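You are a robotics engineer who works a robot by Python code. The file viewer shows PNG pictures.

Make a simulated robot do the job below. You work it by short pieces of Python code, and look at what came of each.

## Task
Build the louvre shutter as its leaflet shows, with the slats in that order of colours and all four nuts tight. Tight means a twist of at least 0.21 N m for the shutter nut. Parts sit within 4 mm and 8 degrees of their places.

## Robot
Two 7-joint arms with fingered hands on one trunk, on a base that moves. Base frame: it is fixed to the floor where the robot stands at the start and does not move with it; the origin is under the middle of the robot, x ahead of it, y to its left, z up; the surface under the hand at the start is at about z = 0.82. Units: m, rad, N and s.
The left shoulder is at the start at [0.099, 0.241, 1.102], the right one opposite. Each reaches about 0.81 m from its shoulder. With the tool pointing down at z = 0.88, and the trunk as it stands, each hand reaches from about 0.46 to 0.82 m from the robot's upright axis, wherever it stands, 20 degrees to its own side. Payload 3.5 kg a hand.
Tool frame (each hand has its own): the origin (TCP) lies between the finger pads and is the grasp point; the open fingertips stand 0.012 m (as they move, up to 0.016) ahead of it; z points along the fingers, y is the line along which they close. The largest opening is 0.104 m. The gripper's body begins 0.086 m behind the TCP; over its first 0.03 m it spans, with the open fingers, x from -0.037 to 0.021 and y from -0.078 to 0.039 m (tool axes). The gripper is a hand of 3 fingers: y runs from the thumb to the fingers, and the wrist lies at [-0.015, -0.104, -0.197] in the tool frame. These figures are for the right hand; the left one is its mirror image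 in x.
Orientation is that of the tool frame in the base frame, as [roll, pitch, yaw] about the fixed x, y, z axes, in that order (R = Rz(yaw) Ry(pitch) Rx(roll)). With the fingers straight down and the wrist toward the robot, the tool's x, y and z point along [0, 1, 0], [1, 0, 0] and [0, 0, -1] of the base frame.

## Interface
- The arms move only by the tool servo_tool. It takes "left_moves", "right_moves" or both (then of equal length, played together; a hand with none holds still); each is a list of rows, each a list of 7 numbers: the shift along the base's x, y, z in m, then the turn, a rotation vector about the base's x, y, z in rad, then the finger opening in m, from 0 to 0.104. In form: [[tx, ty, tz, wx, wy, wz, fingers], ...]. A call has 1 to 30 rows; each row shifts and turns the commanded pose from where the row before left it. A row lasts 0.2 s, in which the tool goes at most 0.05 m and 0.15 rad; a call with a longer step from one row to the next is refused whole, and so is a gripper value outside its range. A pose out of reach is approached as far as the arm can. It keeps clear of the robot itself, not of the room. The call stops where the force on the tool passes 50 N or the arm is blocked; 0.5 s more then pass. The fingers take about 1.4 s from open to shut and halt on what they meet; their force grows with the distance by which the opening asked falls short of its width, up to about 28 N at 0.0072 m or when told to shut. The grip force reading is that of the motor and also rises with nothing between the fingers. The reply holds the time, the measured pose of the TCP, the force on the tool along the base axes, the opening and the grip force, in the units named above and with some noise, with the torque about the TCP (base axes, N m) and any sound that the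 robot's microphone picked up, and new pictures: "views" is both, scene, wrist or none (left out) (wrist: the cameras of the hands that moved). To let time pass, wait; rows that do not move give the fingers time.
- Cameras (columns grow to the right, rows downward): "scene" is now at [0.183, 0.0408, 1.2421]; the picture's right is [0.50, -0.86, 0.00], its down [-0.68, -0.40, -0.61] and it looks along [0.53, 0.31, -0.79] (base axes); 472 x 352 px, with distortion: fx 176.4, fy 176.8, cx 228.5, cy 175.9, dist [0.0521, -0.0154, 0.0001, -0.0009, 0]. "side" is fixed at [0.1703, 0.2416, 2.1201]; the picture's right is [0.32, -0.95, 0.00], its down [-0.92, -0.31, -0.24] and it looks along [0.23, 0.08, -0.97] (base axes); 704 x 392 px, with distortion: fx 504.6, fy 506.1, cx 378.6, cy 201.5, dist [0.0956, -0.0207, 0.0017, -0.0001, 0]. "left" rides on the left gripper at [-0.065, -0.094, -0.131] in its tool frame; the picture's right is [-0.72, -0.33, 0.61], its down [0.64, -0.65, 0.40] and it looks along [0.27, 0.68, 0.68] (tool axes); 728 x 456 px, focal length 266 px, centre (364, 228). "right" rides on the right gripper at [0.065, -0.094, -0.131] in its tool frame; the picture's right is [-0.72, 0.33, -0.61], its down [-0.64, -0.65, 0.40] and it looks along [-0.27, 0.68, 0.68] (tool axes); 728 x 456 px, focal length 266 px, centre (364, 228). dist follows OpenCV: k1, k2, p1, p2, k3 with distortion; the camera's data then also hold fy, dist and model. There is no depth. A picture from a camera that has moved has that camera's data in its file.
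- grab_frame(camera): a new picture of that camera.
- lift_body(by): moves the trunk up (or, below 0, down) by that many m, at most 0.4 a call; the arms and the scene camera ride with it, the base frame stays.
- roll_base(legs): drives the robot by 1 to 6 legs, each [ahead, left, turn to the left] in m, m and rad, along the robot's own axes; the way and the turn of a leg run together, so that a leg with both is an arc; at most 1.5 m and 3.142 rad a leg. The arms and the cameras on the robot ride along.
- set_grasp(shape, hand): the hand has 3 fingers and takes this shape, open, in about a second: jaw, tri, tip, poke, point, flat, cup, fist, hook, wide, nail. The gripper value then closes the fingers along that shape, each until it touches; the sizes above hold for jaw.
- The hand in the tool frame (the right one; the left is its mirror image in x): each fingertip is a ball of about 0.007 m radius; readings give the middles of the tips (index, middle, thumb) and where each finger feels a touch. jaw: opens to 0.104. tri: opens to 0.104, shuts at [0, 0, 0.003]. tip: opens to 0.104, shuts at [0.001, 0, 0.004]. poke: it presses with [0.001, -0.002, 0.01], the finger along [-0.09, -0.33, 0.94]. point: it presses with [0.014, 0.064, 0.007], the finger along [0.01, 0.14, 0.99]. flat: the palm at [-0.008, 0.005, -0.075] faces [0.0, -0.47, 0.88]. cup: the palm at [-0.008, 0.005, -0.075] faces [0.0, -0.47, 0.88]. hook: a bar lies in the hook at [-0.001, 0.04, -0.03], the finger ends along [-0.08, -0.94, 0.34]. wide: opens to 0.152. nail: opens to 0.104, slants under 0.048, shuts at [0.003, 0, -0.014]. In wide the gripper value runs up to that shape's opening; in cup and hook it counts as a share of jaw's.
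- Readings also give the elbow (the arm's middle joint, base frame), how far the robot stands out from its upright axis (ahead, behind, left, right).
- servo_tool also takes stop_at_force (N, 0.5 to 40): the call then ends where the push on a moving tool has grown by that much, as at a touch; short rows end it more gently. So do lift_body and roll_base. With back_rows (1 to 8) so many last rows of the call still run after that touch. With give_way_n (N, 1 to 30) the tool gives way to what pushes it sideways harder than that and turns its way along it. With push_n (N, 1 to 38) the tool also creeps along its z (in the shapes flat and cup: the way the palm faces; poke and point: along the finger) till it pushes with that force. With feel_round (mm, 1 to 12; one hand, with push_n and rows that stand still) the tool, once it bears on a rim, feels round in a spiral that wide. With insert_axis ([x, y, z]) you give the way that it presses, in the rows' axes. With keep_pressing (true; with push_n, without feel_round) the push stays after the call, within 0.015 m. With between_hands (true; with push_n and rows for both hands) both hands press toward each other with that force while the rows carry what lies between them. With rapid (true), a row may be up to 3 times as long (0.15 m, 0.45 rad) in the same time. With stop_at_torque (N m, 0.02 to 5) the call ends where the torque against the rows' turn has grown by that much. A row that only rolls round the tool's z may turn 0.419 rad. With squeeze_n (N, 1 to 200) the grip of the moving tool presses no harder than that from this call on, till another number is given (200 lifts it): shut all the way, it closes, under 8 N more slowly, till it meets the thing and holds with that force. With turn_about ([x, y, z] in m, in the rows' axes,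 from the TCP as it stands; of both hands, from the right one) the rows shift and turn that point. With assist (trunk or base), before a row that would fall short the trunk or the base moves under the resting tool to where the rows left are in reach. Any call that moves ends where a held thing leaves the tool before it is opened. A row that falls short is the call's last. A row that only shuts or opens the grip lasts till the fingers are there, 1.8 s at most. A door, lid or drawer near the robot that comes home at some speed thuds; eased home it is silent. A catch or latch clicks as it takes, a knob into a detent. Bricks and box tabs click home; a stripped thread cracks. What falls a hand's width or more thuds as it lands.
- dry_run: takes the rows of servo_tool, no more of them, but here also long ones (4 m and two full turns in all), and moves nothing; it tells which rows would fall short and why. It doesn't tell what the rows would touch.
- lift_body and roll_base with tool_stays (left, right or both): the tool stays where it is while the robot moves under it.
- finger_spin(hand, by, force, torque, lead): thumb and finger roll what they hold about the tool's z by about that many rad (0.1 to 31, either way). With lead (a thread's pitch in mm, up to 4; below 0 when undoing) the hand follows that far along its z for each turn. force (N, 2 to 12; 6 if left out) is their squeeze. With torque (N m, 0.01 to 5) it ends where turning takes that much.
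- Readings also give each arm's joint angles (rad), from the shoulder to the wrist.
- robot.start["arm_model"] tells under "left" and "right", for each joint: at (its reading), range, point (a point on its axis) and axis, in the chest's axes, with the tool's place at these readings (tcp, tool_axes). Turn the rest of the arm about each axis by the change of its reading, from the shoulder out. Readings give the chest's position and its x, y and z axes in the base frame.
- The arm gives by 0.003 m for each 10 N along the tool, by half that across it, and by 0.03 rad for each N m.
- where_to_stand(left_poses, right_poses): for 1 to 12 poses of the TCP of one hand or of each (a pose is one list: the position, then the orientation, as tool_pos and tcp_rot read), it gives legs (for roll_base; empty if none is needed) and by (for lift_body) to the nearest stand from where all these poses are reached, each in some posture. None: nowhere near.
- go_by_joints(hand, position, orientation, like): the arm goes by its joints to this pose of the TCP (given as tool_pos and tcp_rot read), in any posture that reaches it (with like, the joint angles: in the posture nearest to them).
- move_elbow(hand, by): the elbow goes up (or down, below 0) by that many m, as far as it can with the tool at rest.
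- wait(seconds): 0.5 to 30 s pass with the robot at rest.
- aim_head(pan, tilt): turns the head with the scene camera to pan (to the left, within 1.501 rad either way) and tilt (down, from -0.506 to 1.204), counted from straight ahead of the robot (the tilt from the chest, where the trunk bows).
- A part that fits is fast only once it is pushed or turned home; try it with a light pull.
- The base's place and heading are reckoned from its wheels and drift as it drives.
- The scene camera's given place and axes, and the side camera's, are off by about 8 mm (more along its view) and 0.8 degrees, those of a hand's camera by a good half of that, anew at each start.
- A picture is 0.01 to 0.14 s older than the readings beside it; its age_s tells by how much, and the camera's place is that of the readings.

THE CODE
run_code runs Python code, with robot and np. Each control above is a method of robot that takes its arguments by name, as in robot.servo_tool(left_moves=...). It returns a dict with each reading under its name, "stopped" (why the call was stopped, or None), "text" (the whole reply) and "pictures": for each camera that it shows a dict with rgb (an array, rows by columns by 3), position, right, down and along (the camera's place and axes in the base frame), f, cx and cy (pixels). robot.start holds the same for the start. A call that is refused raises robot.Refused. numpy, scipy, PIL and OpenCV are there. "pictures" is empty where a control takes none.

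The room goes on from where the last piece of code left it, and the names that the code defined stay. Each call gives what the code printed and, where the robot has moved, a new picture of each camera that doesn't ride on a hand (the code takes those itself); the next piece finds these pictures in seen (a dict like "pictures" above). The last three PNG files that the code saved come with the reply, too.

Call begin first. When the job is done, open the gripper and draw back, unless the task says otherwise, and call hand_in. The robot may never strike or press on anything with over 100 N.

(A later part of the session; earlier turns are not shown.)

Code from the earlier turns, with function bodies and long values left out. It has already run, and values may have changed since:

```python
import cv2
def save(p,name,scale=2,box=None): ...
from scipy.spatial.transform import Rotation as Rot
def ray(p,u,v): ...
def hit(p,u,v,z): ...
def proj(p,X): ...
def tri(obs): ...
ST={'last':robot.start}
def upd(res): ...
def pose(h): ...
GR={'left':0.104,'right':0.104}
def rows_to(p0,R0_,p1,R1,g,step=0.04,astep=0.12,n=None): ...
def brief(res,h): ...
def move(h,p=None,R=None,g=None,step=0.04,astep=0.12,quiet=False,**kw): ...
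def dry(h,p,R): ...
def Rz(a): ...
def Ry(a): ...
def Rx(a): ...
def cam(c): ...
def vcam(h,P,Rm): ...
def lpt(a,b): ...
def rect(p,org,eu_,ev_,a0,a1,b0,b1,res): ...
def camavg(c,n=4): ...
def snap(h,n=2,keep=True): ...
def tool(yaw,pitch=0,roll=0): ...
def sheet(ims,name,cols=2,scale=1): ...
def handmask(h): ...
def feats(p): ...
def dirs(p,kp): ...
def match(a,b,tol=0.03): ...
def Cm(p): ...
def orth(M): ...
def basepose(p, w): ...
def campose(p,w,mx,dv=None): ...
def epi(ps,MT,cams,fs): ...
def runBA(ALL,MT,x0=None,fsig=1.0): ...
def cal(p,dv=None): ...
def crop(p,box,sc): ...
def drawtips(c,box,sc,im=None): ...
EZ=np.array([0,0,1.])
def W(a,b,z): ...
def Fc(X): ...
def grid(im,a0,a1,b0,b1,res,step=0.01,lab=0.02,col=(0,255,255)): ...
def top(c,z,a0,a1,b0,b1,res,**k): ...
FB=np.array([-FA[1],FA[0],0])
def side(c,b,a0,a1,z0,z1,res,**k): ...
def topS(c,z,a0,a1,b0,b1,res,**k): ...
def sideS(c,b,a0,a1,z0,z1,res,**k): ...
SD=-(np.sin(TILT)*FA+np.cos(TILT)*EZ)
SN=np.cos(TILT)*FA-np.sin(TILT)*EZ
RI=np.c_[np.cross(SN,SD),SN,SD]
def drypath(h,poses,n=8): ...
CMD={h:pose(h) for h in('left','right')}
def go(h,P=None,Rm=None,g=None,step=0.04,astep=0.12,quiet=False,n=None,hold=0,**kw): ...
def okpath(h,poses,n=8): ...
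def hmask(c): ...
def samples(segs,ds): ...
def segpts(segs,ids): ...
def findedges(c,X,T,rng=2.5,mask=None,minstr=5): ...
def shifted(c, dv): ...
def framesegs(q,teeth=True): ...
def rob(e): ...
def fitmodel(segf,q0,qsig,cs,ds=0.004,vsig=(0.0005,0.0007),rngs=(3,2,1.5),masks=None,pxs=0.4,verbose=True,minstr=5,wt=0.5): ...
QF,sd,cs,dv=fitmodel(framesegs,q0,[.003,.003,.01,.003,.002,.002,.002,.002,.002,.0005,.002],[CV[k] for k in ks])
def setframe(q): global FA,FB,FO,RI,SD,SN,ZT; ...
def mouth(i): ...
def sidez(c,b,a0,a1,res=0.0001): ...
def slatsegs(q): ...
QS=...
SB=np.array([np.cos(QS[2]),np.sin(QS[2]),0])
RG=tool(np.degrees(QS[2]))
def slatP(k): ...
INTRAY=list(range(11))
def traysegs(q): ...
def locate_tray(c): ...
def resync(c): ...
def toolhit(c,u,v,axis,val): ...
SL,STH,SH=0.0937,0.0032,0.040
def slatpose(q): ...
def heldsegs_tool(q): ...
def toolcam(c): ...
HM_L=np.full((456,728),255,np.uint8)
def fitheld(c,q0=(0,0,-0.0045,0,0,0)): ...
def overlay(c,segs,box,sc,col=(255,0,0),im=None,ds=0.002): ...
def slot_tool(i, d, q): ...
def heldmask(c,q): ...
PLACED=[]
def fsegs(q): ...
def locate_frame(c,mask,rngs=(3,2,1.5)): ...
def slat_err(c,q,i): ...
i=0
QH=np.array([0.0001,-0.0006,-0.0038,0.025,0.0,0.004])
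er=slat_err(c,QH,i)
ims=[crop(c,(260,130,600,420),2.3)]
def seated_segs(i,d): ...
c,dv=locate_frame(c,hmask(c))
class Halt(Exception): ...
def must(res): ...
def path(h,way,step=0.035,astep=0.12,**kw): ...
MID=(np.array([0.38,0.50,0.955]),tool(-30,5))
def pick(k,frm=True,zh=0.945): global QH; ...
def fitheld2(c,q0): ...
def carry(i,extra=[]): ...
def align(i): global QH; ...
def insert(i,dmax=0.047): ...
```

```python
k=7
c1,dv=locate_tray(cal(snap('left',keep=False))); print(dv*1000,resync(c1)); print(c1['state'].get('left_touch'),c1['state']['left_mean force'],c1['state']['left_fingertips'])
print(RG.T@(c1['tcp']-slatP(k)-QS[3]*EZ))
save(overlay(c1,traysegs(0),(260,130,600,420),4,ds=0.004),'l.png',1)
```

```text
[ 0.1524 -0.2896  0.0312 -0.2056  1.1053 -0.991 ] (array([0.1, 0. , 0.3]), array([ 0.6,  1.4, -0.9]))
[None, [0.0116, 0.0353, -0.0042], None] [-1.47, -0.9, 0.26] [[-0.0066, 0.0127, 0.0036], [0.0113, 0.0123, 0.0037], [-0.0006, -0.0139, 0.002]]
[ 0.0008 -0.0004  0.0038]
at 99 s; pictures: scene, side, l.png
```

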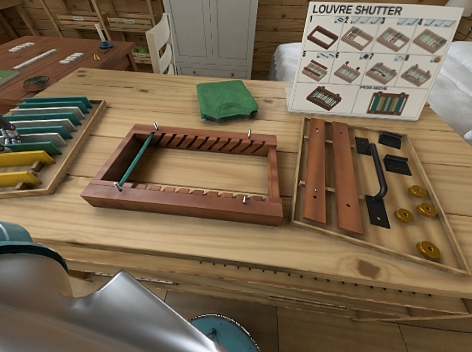

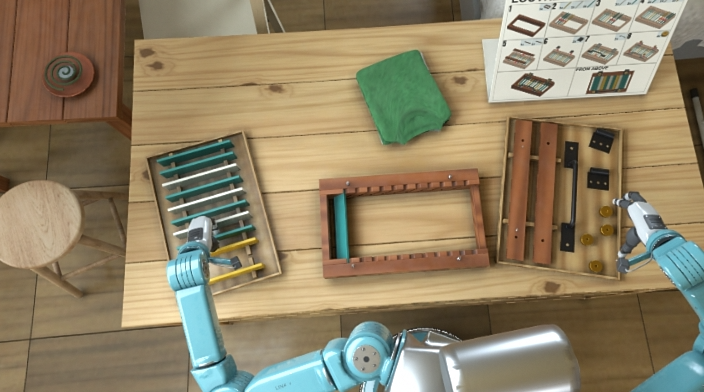

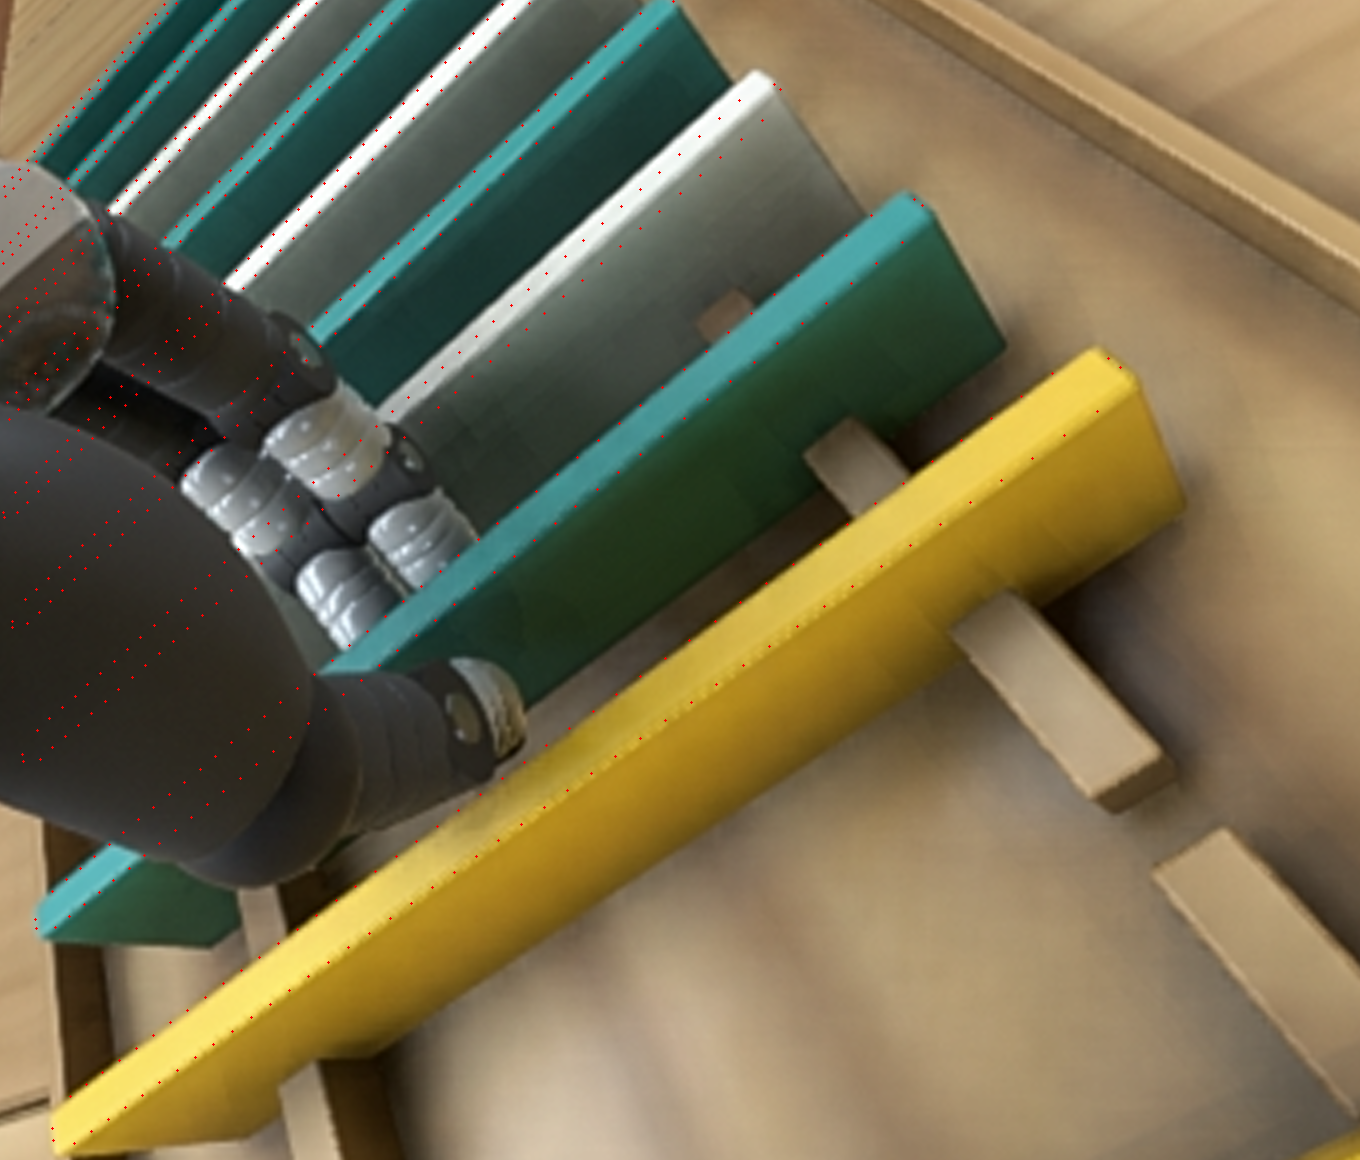

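```python
def grip_lift(k,c1):
    global QH
    q0=np.r_[c1['R'].T@(slatP(k)+QS[3]*EZ-c1['tcp']),Rot.from_matrix(c1['R'].T@RG).as_rotvec()]
    P=CMD['left'][0]; P=P+SB*((slatP(k)-P)@SB+0.0003)
    res=must(go('left',P,g=0.0,n=2,hold=2,squeeze_n=14,quiet=True)); print('grip',res['left_gripper_width'],res['left_finger_force'],res.get('left_touch'),res['left_mean force'])
    if sum(t is not None for t in res.get('left_touch',[]))<3: raise Halt('no grip')
    must(go('left',np.r_[P[:2],0.885],RG,step=0.006,quiet=True))
    INTRAY.remove(k)
    q0[1]=-0.0006;q0[3]=0.015;q0[5]=0.003
    QH=q0; print('q0',(q0*1000).round(1))
    must(go('left',slatP(k)+0.915*EZ,RG,step=0.015,quiet=True))
def pick(k,frm=True):
    way=[]
    GR['left']=0.02
    if frm: path('left',[(np.r_[CMD['left'][0][:2],0.925],CMD['left'][1]),(MID[0]-0.01*EZ,MID[1])])
    GR['left']=0.0105
    path('left',[(slatP(k)+0.91*EZ,RG),(slatP(k)+0.884*EZ,RG)])
    c,dv=locate_tray(cal(snap('left',keep=False))); print('tray',(dv*1000).round(1),resync(c),c['state']['left_gripper_width'],[t[1] for t in c['state']['left_fingertips']])
    if np.abs(dv[:3]).max()>0.003: raise Halt('tray fit')
    off=-0.0006*SB
    must(go('left',slatP(k)+off+0.879*EZ,RG,quiet=True))
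    res=go('left',slatP(k)+off+0.8632*EZ,RG,step=0.004,stop_at_force=3,quiet=True)
    c1,dv=locate_tray(cal(snap('left',keep=False))); resync(c1)
    if c1['tcp'][2]>0.8655: raise Halt('high')
    grip_lift(k,c1)
grip_lift(7,c1); carry(1,[(slatP(7)+0.945*EZ,RG)]); save(align(1),'l.png',2)
```

```text
grip 0.0032 14.2 [[-0.0062, 0.0025, 0.0047], [0.0117, 0.0033, 0.0044], [-0.0001, -0.0052, 0.0023]] [0.48, 0.45, 0.53]
q0 [-0.8 -0.6 -3.8 15.   1.7  3. ]
n [92] med [0.32]
held [ -0.5   0.8  -3.9  75.1   1.4 -20.6]
n [253] med [0.09]
frame [-0.6 -0.5 -0.2 -0.3 -1.1 -0.6] (array([ 0.7, -1.2, -1.4]), array([-0.7, -3.3,  3.3])) err [[0.4, 3.7, -8.0], [0.4, -1.5, -8.0]] [ 3.3 -0.  -1.6] [1.983, 1.19, -1.405, 2.15, 1.749, -1.808, -0.185]
at 111 s; pictures: scene, side, l.png
```

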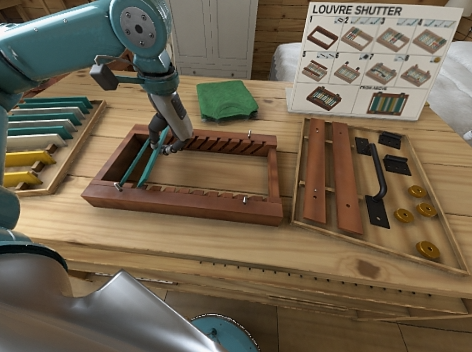

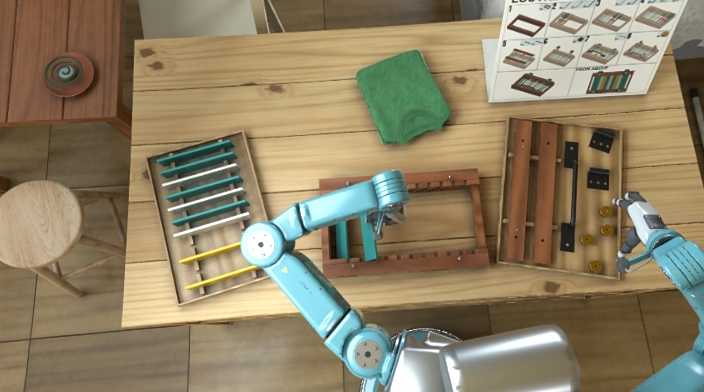

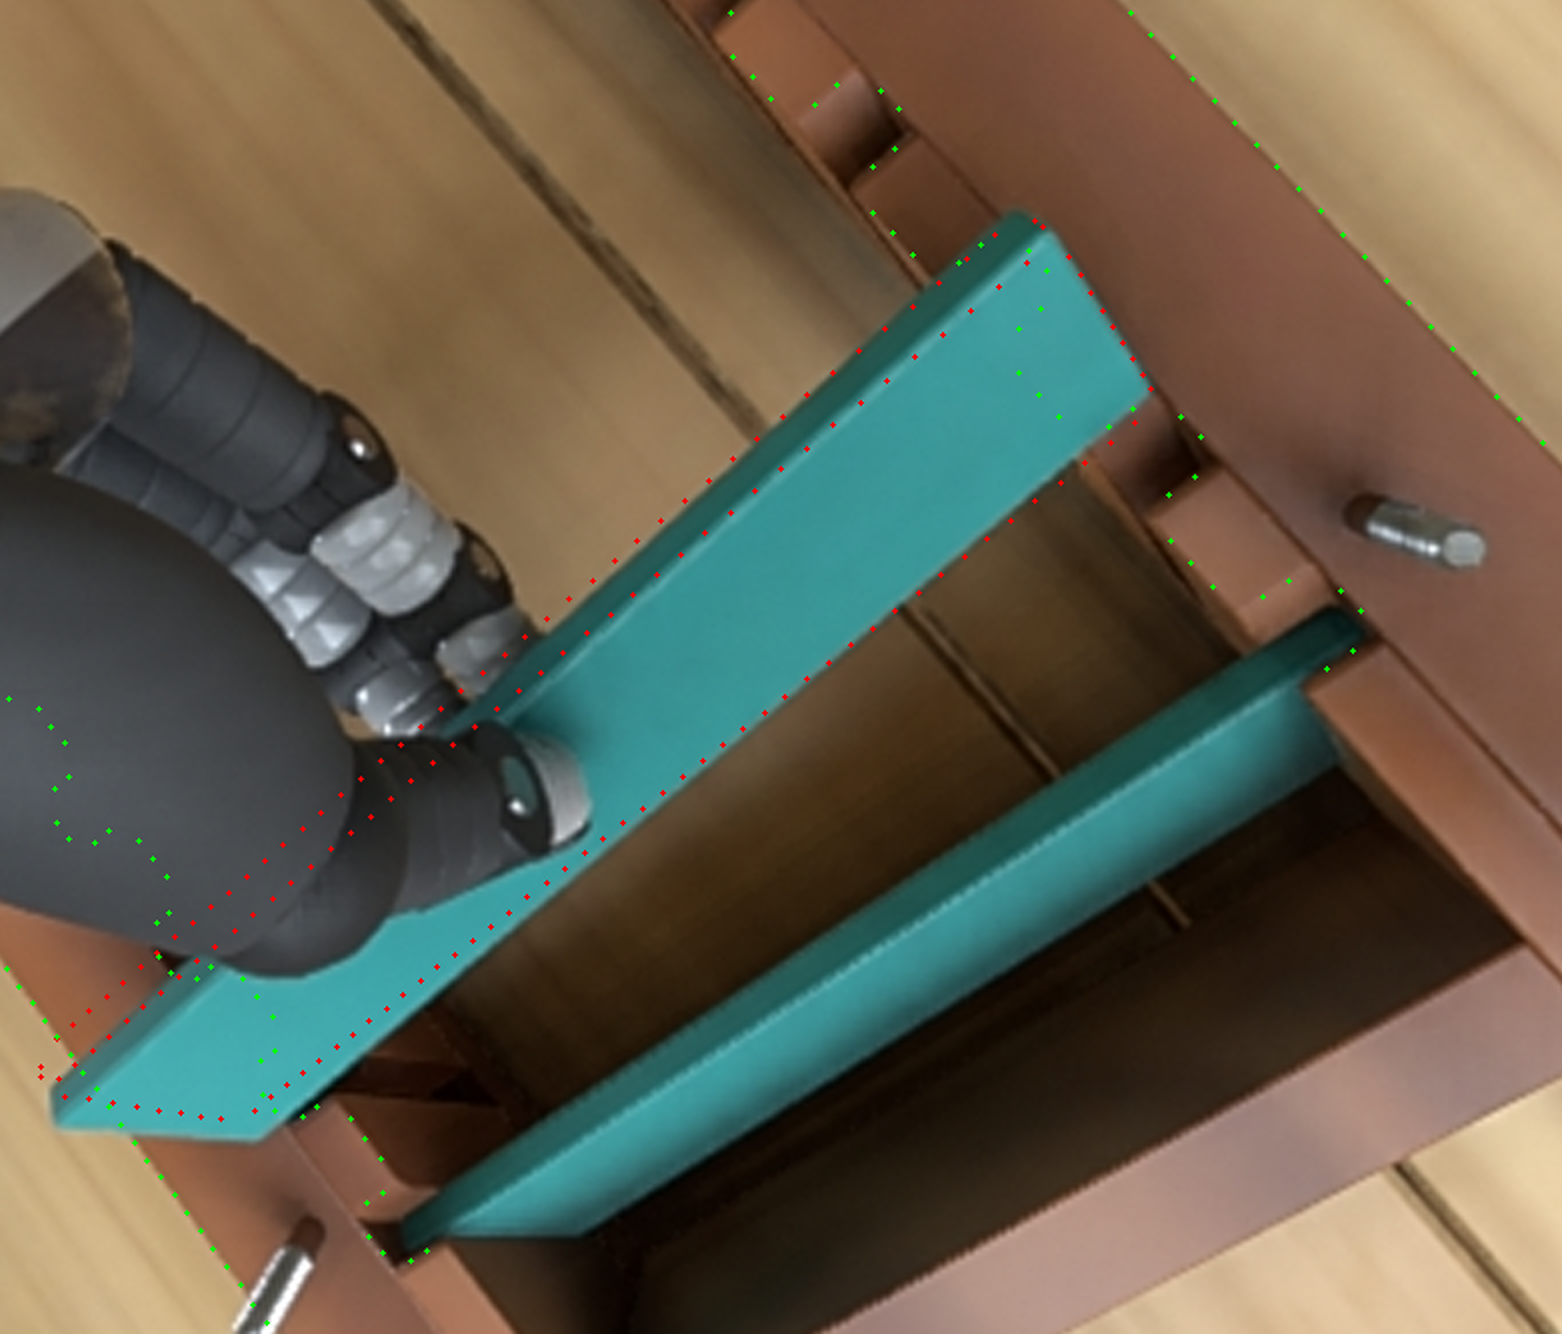

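```python
def fitheld2(c,q0,sig=(.0008,.0012,.0005,.06,.004,.06)):
    ct=toolcam(c); f=cv2.GaussianBlur(c['rgb'].astype(np.float32),(0,0),1.0)
    gx=cv2.Sobel(f,cv2.CV_32F,1,0);gy=cv2.Sobel(f,cv2.CV_32F,0,1)
    ids=samples(heldsegs_tool(q0),0.006); best=[]
    for rz in np.arange(-0.14,0.141,0.007):
        for y in(-0.0025,-0.0015,-0.0005,0.0005,0.0015):
            for rx in(-0.06,-0.02,0.02,0.06,0.1):
                q=np.array(q0,float);q[5]=rz;q[1]=y;q[3]=rx
                X,T=segpts(heldsegs_tool(q),ids); uv=proj(ct,X); t=proj(ct,X+T*1e-3)-uv; t/=np.linalg.norm(t,axis=1,keepdims=True)
                u=uv.round().astype(int); g=np.linalg.norm(-gx[u[:,1],u[:,0]]*t[:,1:]+gy[u[:,1],u[:,0]]*t[:,:1],axis=1)
                best.append(((np.minimum(g,150)*(HM_L[u[:,1],u[:,0]]>0)).sum(),q))
    best.sort(key=lambda b:-b[0]); q1=best[0][1]
    q,sd,_,_=fitmodel(heldsegs_tool,q1,sig,[ct],ds=0.003,vsig=(1e-6,1e-6),rngs=(3,2,1.5),masks=[HM_L],minstr=8)
    return q
QH=np.array([-0.8,-0.6,-3.8,15,1.7,3])/1000
save(align(1),'l.png',2); print(ST['last']['left_fingertips'],ST['last']['left_touch'])
```

```text
n [188] med [0.14]
held [ -0.9  -0.8  -3.3  63.7  -2.2 -56.5]
n [253] med [0.09]
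frame [-0.6 -0.5 -0.2 -0.3 -1.1 -0.6] (array([0. , 0. , 0.1]), array([ 0. , -0.1,  0. ])) err [[0.0, 5.9, -7.6], [-0.3, -6.1, -7.1]] [ 2.7 -0.3 -3.7] [1.983, 1.19, -1.405, 2.15, 1.749, -1.808, -0.185]
[[-0.0048, 0.0069, 0.0043], [0.0112, 0.0074, 0.0038], [-0.0006, -0.0087, 0.0036]] [[-0.0053, 0.0028, 0.004], [0.0097, 0.0019, 0.0035], [0.0004, -0.0039, 0.0031]]
at 112 s; pictures: scene, side, l.png
```

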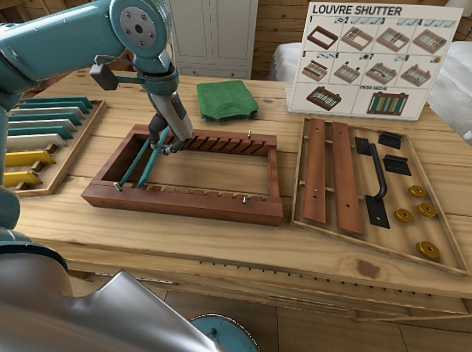

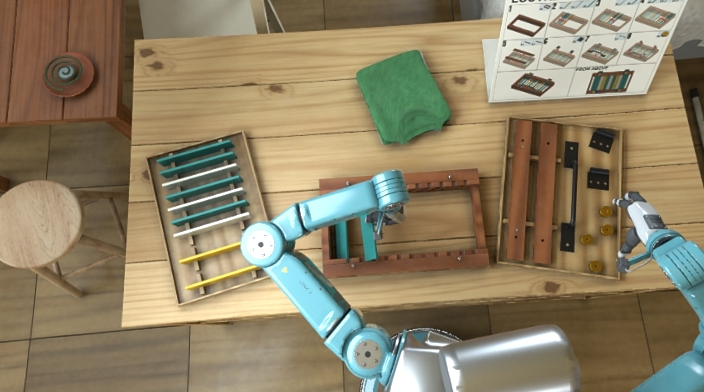

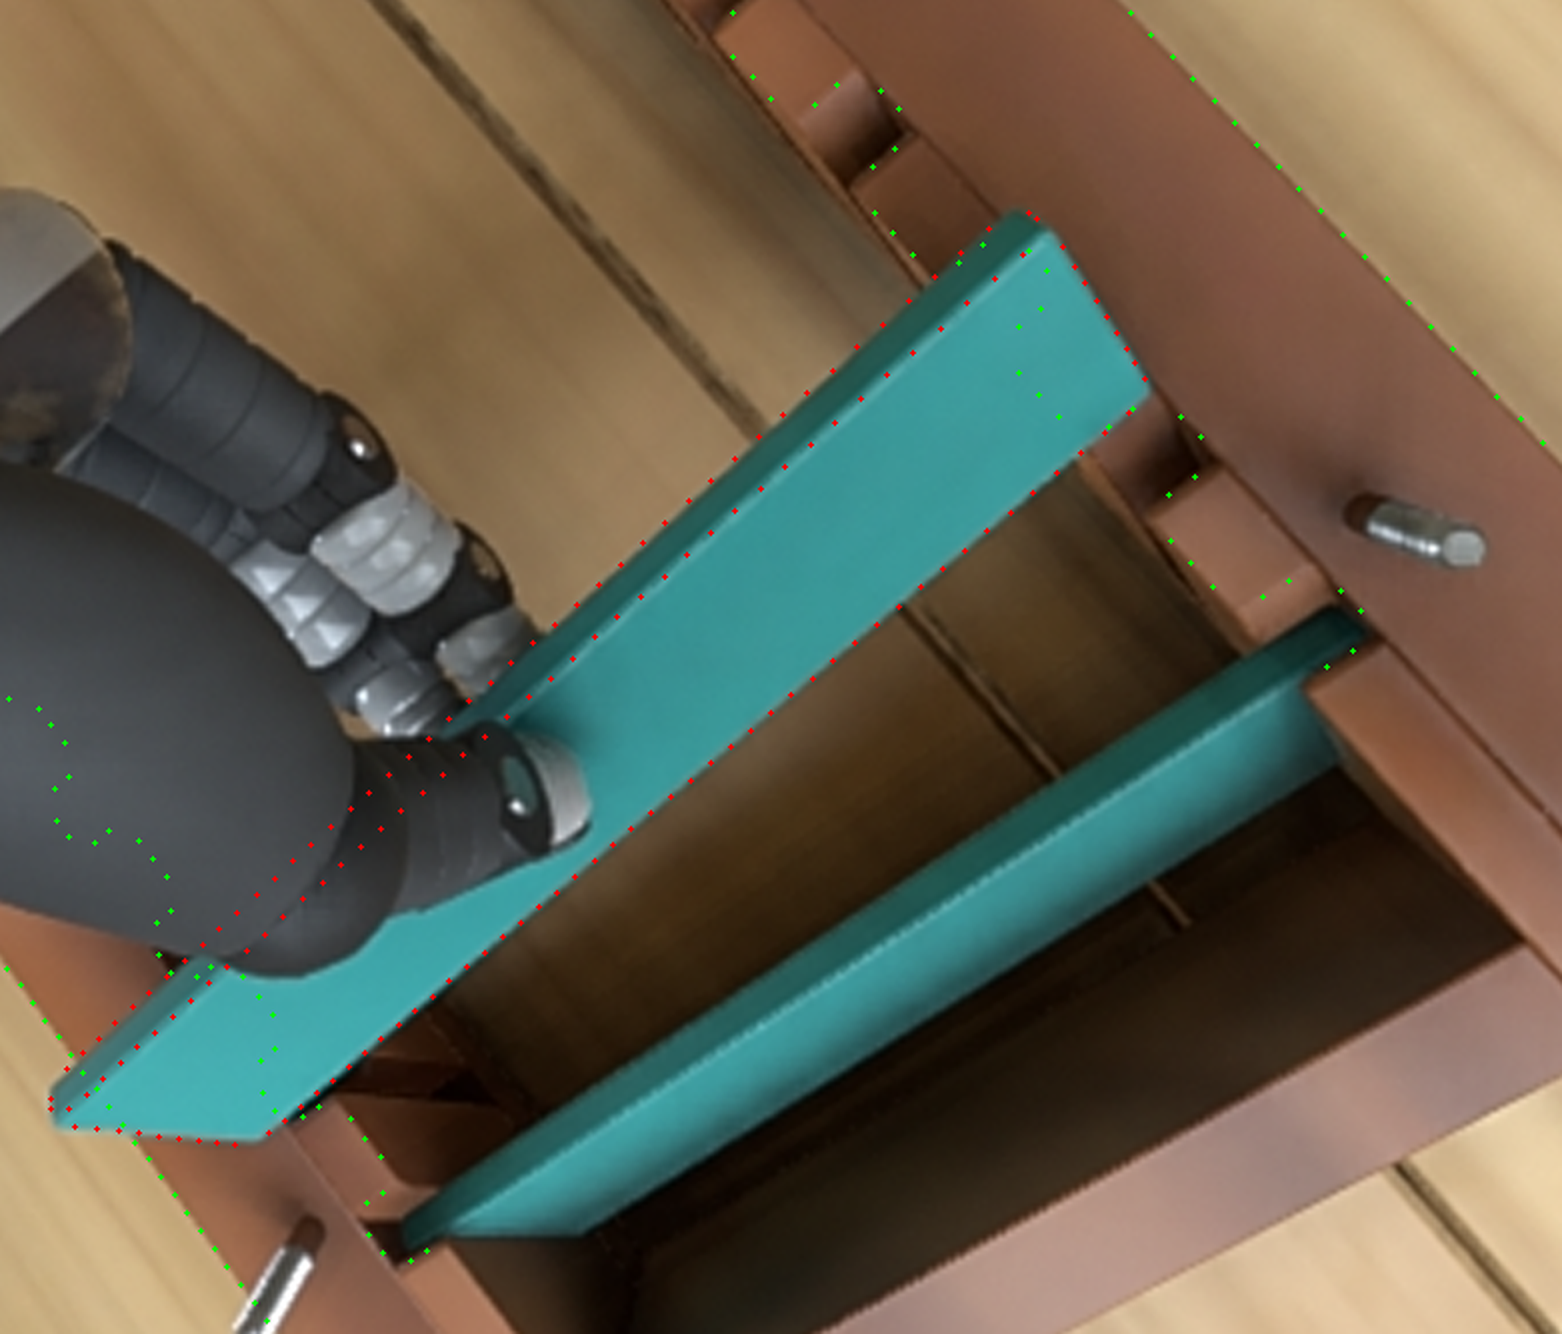

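```python
def carry(i,extra=[]):
    P1,R1=slot_tool(i,-0.017,QH)
    path('left',extra+[MID,(P1+0.028*EZ,R1)],step=0.03,astep=0.1)
    must(go('left',P1,R1,step=0.01,stop_at_force=3,quiet=True))
def refit(c):
    global QH
    QH=fitmodel(heldsegs_tool,QH,(.0005,.0007,.0003,.04,.002,.02),[toolcam(c)],ds=0.003,vsig=(1e-6,1e-6),rngs=(3,2,1.5),masks=[HM_L],minstr=8)[0]
def insert(i,dmax=0.046,gopen=0.012):
    must(go('left',*slot_tool(i,-0.006,QH),step=0.006,astep=0.03,quiet=True))
    c=cal(snap('left',keep=False)); refit(c); c,dv=locate_frame(c,heldmask(c,QH)); resync(c); er=slat_err(c,QH,i); print('pre',er[0].round(1).tolist(),(QH*1000).round(1))
    if np.abs(er[0][:,:2]).max()>2.5: raise Halt('pre err')
    must(go('left',*slot_tool(i,-0.004,QH),n=1,quiet=True))
    must(go('left',*slot_tool(i,0.012,QH),step=0.003,stop_at_force=2.5,quiet=True))
    res=go('left',*slot_tool(i,dmax,QH),step=0.004,stop_at_force=2.5,quiet=True)
    c=cal(snap('left',keep=False)); c,dv=locate_frame(c,heldmask(c,QH)); resync(c); er=slat_err(c,QH,i); print('in',er[0].round(1).tolist(),c['state']['left_mean force'],c['state'].get('left_touch'))
    if er[0][:,2].min()<dmax*1000-4: raise Halt('not deep')
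    must(go('left',g=gopen,hold=2,quiet=True))
    must(go('left',CMD['left'][0]-0.03*SD,step=0.008,stop_at_force=3,quiet=True))
    PLACED.append(i)
    c=cal(snap('left',keep=False)); c,dv=locate_frame(c,hmask(c)); resync(c); print('after',(dv*1000).round(1))
    return crop(c,(260,130,600,420),2.3)
a=insert(1)
pick(6); carry(2,[(slatP(6)+0.945*EZ,RG)]); b=align(2)
sheet([a,b],'l.png')
```

```text
n [190] med [0.22]
n [258] med [0.08]
pre [[-0.1, -0.5, -5.7], [-0.1, 0.1, -6.4]] [ -0.9  -0.7  -3.3  66.9  -2.3 -55.7]
left t 117.1 pos [0.3958 0.359  0.8725] err mm [ 3.7 -6.8 13.1] mrad [ 1. -3. -5.] F [-0.6, 0.0, 0.8] w 0.0025 gf 14.1 | stop: stopped in row 7 (left hand): the force on the tool changed by as much as was asked; the commanded pose now lies on the row's line, as far along as the tool got 
n [236] med [0.09]
in [[0.3, -0.4, 31.8], [0.3, -0.2, 30.7]] [-0.42, -0.64, 0.97] [[-0.0061, 0.0033, 0.003], [0.0115, 0.0024, 0.003], [0.0, -0.0041, 0.0028]]
Traceback (most recent call last):
  File "code37", line 23, in <module>
    a=insert(1)
  File "code37", line 17, in insert
    if er[0][:,2].min()<dmax*1000-4: raise Halt('not deep')
                                     ^^^^^^^^^^^^^^^^^^^^^^
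Halt: not deep
at 118 s; pictures: scene, side
```

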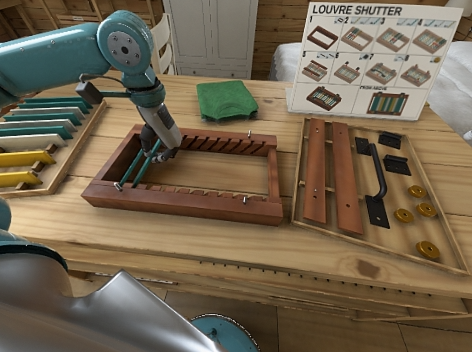

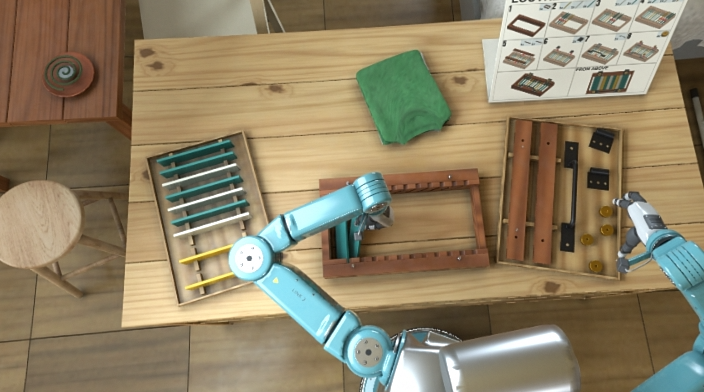

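```python
c=cal(snap('left',keep=False)); print(RI.T@c['state']['left_mean force'],RI.T@c['state']['left_moment'])
print(QH*1000); print(fitmodel(heldsegs_tool,QH,(.0005,.0007,.0003,.04,.004,.02),[toolcam(c)],ds=0.003,vsig=(1e-6,1e-6),rngs=(3,2,1.5),masks=[HM_L],minstr=8)[0]*1000)
c,dv=locate_frame(c,heldmask(c,QH)); print(dv*1000)
im=overlay(toolcam(c),heldsegs_tool(QH),(260,130,600,420),4.5,ds=0.004)
save(overlay(c,framesegs(QF),(260,130,600,420),4.5,(0,255,0),im,ds=0.004),'l.png',1)
```

```text
[-0.2676 -0.5228 -0.9712] [ 0.0146  0.0066 -0.0186]
[ -0.936   -0.6844  -3.3235  66.8971  -2.3309 -55.7287]
n [44] med [0.22]
[ -1.1839  -0.9856  -3.3806  66.8536  -1.4346 -47.5183]
n [240] med [0.09]
[-0.3401 -0.8875 -0.9694 -0.8074  0.0572 -0.0315]
at 118 s; pictures: scene, side, l.png
```

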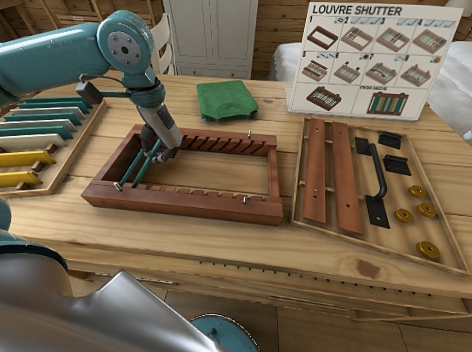

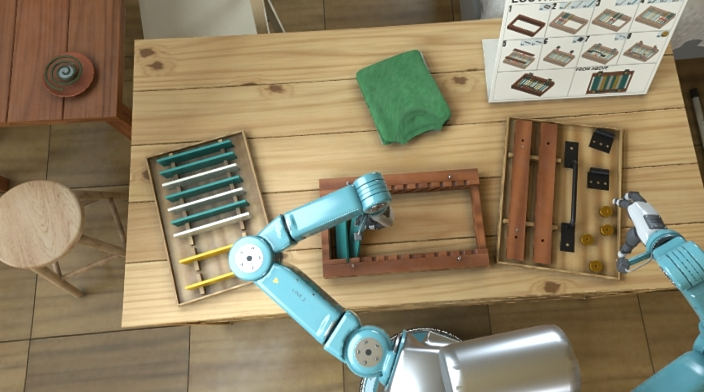

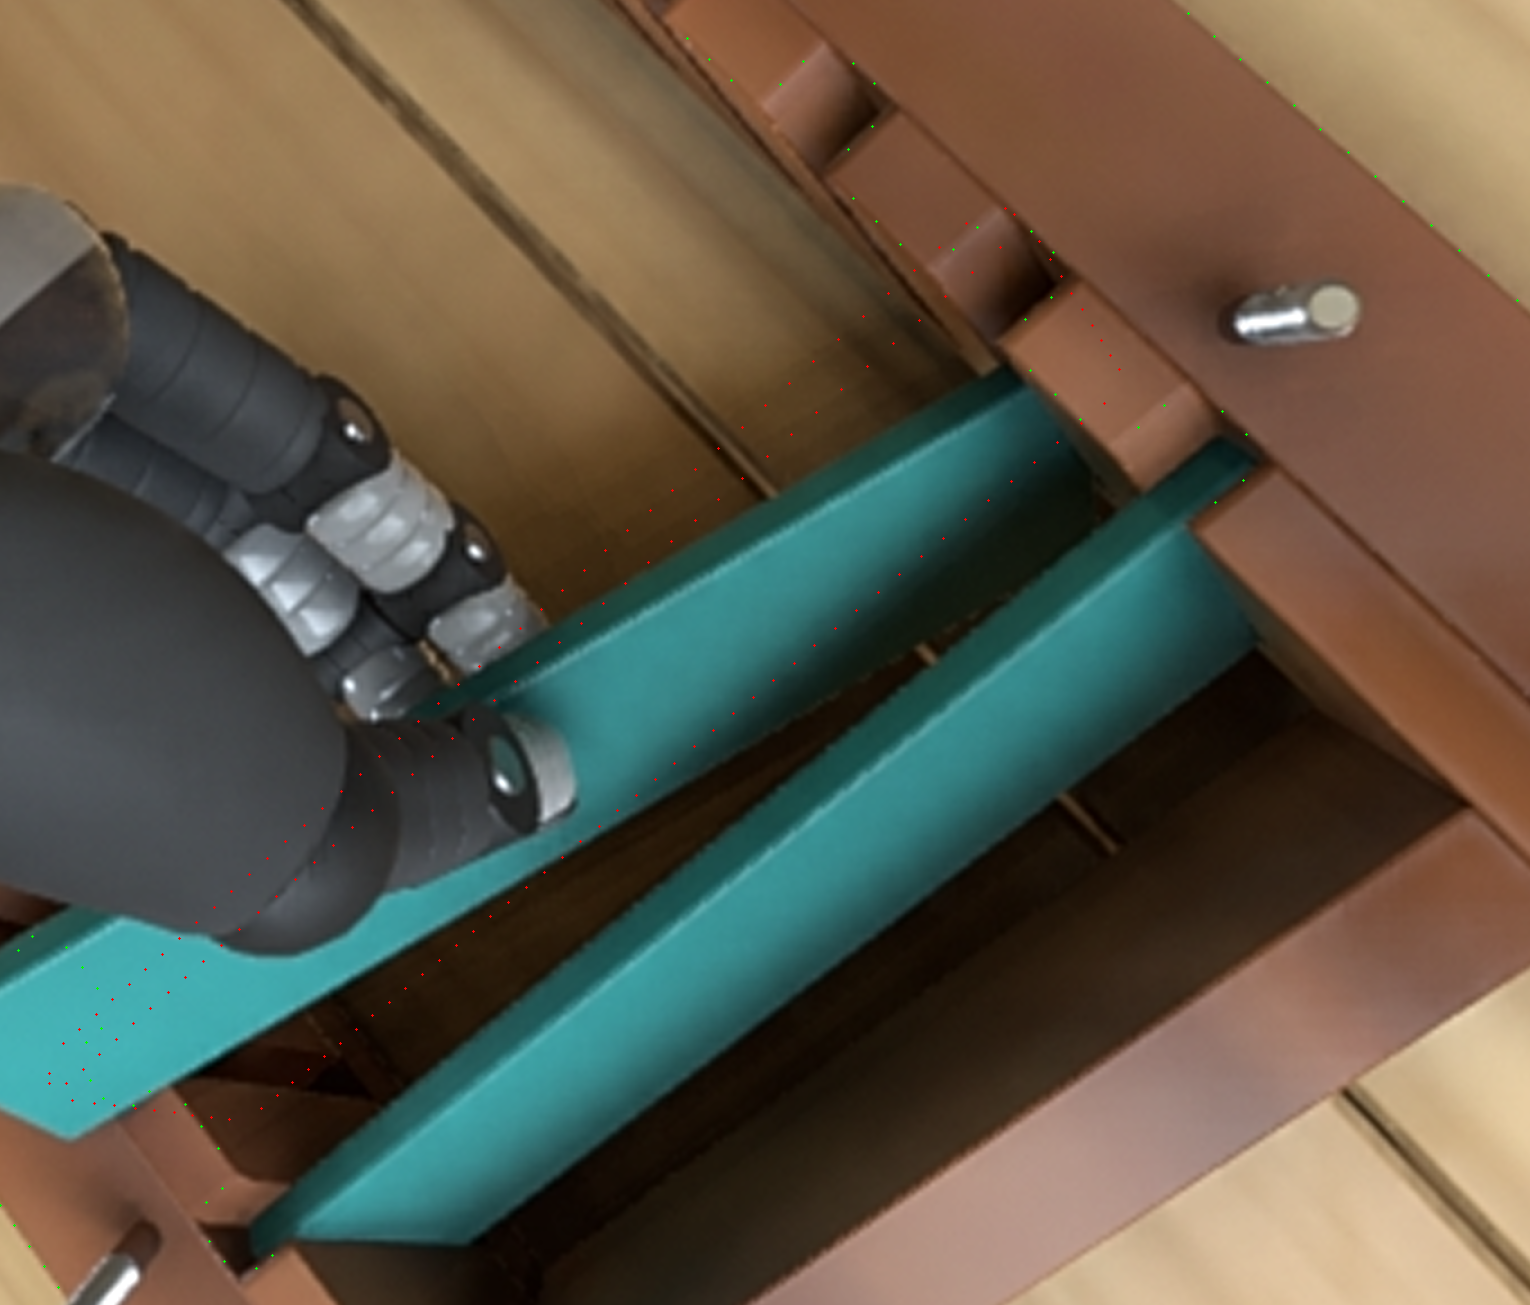

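```python
resync(c)
P=CMD['left'][0]-0.078*SD
print(okpath('left',[(P,CMD['left'][1])]))
res=go('left',P,step=0.005,stop_at_force=3)
c=cal(snap('left',keep=False))
def fitheld_free(c,q0,rys):
    ct=toolcam(c); f=cv2.GaussianBlur(c['rgb'].astype(np.float32),(0,0),1.2)
    gx=cv2.Sobel(f,cv2.CV_32F,1,0);gy=cv2.Sobel(f,cv2.CV_32F,0,1)
    ids=samples(heldsegs_tool(q0),0.006); best=[]
    piv=np.array([0,0,0.0035])
    for ry in rys:
      for rz in np.arange(-0.1,0.101,0.02):
        for rx in(-0.03,0.03,0.09):
          for dx in(-0.002,0,0.002):
                q=np.array(q0,float); q[0]+=dx
                Rm=Rz(rz)@Rx(rx)@Ry(ry); q[:3]=piv+Ry(ry)@(q[:3]-piv); q[3:]=Rot.from_matrix(Rm).as_rotvec()
                X,T=segpts(heldsegs_tool(q),ids); uv=proj(ct,X); t=proj(ct,X+T*1e-3)-uv; t/=np.linalg.norm(t,axis=1,keepdims=True)
                u=np.clip(uv.round().astype(int),0,[727,455]); g=np.linalg.norm(-gx[u[:,1],u[:,0]]*t[:,1:]+gy[u[:,1],u[:,0]]*t[:,:1],axis=1)
                best.append(((np.minimum(g,150)*(HM_L[u[:,1],u[:,0]]>0)).sum(),q))
    best.sort(key=lambda b:-b[0]); q1=best[0][1]
    q,sd,_,_=fitmodel(heldsegs_tool,q1,(.003,.001,.002,.06,.06,.06),[ct],ds=0.003,vsig=(1e-6,1e-6),rngs=(4,3,2,1.5),masks=[HM_L],minstr=8)
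    print(q*1000,sd*1000)
    return q
q=fitheld_free(c,QH,np.arange(0.2,0.5,0.015))
save(overlay(toolcam(c),heldsegs_tool(q),(210,130,550,420),4.5,ds=0.004),'l.png',1)
```

```text
True
left t 121.8 pos [0.414  0.3122 0.9301] err mm [-1.2  1.1 -0.6] mrad [-3.  0. -0.] F [-0.1, -0.9, 0.1] w 0.0019 gf 14.7 | stop: None 
n [177] med [0.32]
[ -2.5256  -0.7525  -3.8664  92.0329 252.118  -27.9782] [0.4057 0.2076 0.3838 3.7803 7.2252 4.8027]
at 122 s; pictures: scene, side, l.png
```

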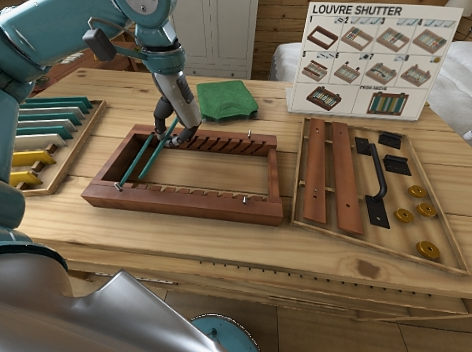

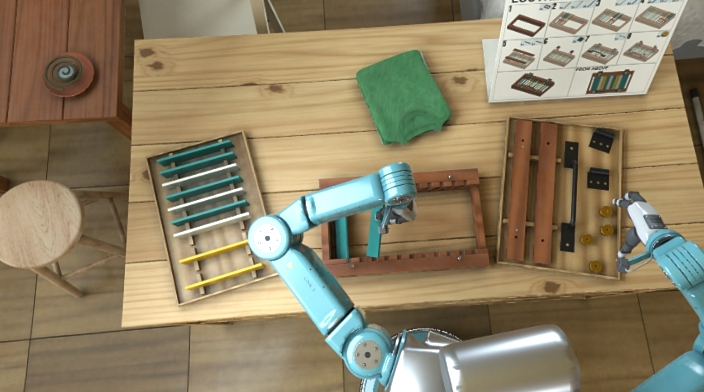

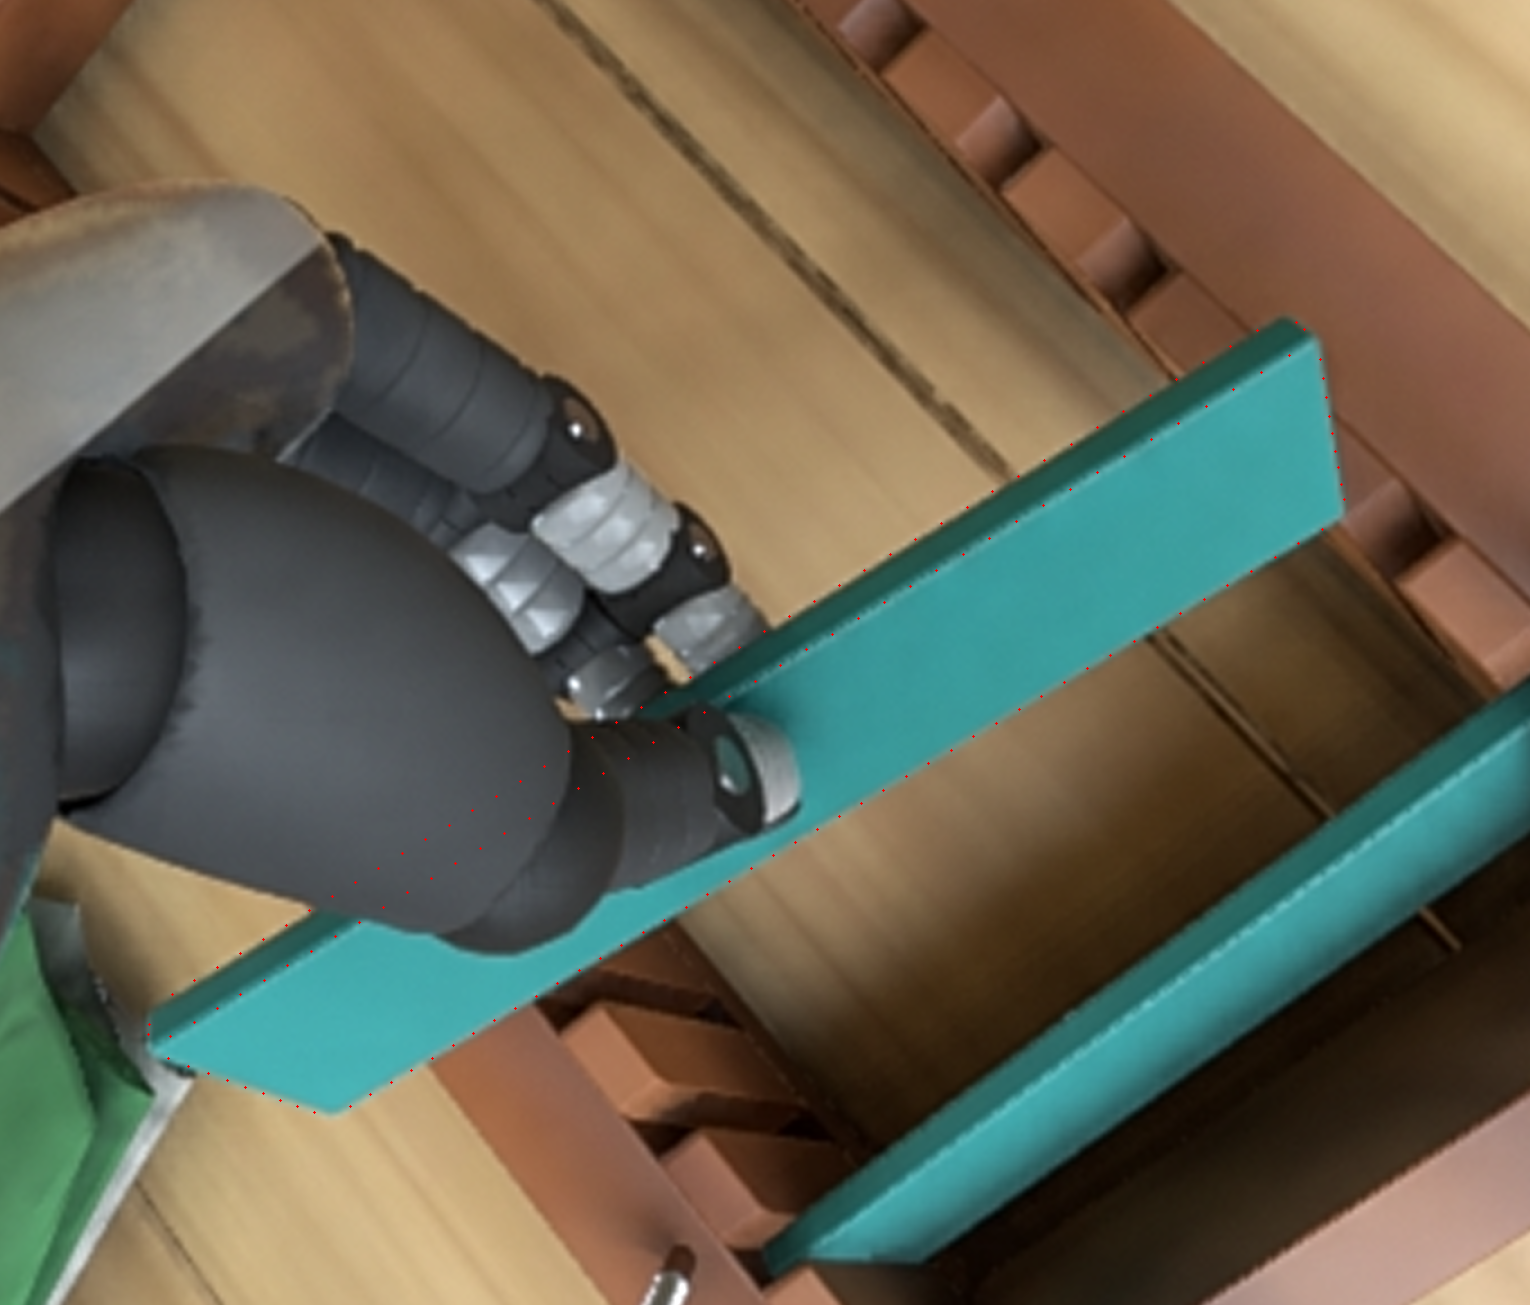

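```python
QH=q
go('left',hold=2,squeeze_n=26)
def refit(c,sig=(.001,.0007,.0005,.04,.02,.02),rngs=(4,3,2,1.5)):
    global QH
    QH=fitmodel(heldsegs_tool,QH,sig,[toolcam(c)],ds=0.003,vsig=(1e-6,1e-6),rngs=rngs,masks=[HM_L],minstr=8)[0]
def look(i,**k):
    c=cal(snap('left',n=3,keep=False)); refit(c,**k); c,dv=locate_frame(c,heldmask(c,QH)); resync(c); er=slat_err(c,QH,i)
    print('err',er[0].round(1).tolist(),er[1].round(1),'held',(QH*1000).round(1),'dv',(dv*1000).round(1),'F',(RI.T@c['state']['left_mean force']).round(1))
    return c,er
def ends(c,i,sc=10,ov=True):
    ims=[]
    for e in(-1,1):
        u,v=proj(c,mouth(i)+e*0.09*FB)[0]; box=(int(u-40),int(v-35),int(u+40),int(v+35))
        im=crop(c,box,sc)
        if ov:
            im=overlay(toolcam(c),heldsegs_tool(QH),box,sc,im=im,ds=0.002); im=overlay(c,framesegs(QF),box,sc,(0,255,0),im,ds=0.001)
        ims.append(im)
    return ims
c,er=look(1)
print(okpath('left',[slot_tool(1,-0.02,QH),slot_tool(1,0.046,QH)]))
go('left',*slot_tool(1,-0.02,QH),step=0.006,astep=0.04)
c,er=look(1)
go('left',*slot_tool(1,-0.005,QH),step=0.004,astep=0.03)
c,er=look(1)
sheet(ends(c,1),'l.png')
```

```text
left t 123.0 pos [0.4136 0.3124 0.9296] err mm [-1.6  1.3 -1.1] mrad [-3.  0. -0.] F [0.21, 0.12, -0.62] w 0.0012 gf 26.4 | stop: None 
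n [175] med [0.31]
n [287] med [0.09]
err [[9.8, -5.6, -24.0], [3.3, 5.7, -71.4]] [ 1.2 14.7  3.3] held [ -3.3  -0.6  -3.9  97.6 246.5   9.5] dv [ 0.1 -1.2 -0.8 -0.  -0.8 -0.6] F [0.2 0.4 0. ]
True
left t 125.3 pos [0.4111 0.329  0.9105] err mm [1.6 1.1 1.5] mrad [-0.  5.  4.] F [0.0, -1.4, 1.0] w 0.0002 gf 25.9 | stop: None 
n [34] med [0.74]
n [292] med [0.09]
err [[0.5, 0.5, -22.0], [0.4, -1.3, -20.2]] [ 0.3 -0.6 -0.6] held [ -3.6   0.1  -4.1 101.3 242.    0.5] dv [-1.  -0.7 -0.6 -1.9 -0.2 -0.1] F [-0.2  0.1  0. ]
left t 127.2 pos [0.4065 0.3372 0.8988] err mm [ 0.8 -0.3  1.2] mrad [3. 4. 4.] F [-0.2, 0.2, 0.2] w 0.0 gf 26.9 | stop: None 
n [149] med [0.21]
n [282] med [0.08]
err [[0.5, 3.6, -6.5], [0.2, -6.5, -4.0]] [ 3.  -0.8 -3.1] held [ -2.5   0.   -4.  141.6 235.1 -56.9] dv [-0.3  0.1 -1.  -1.3 -0.3  0.9] F [ 0.  -0.4 -0.2]
at 128 s; pictures: scene, side, l.png
```

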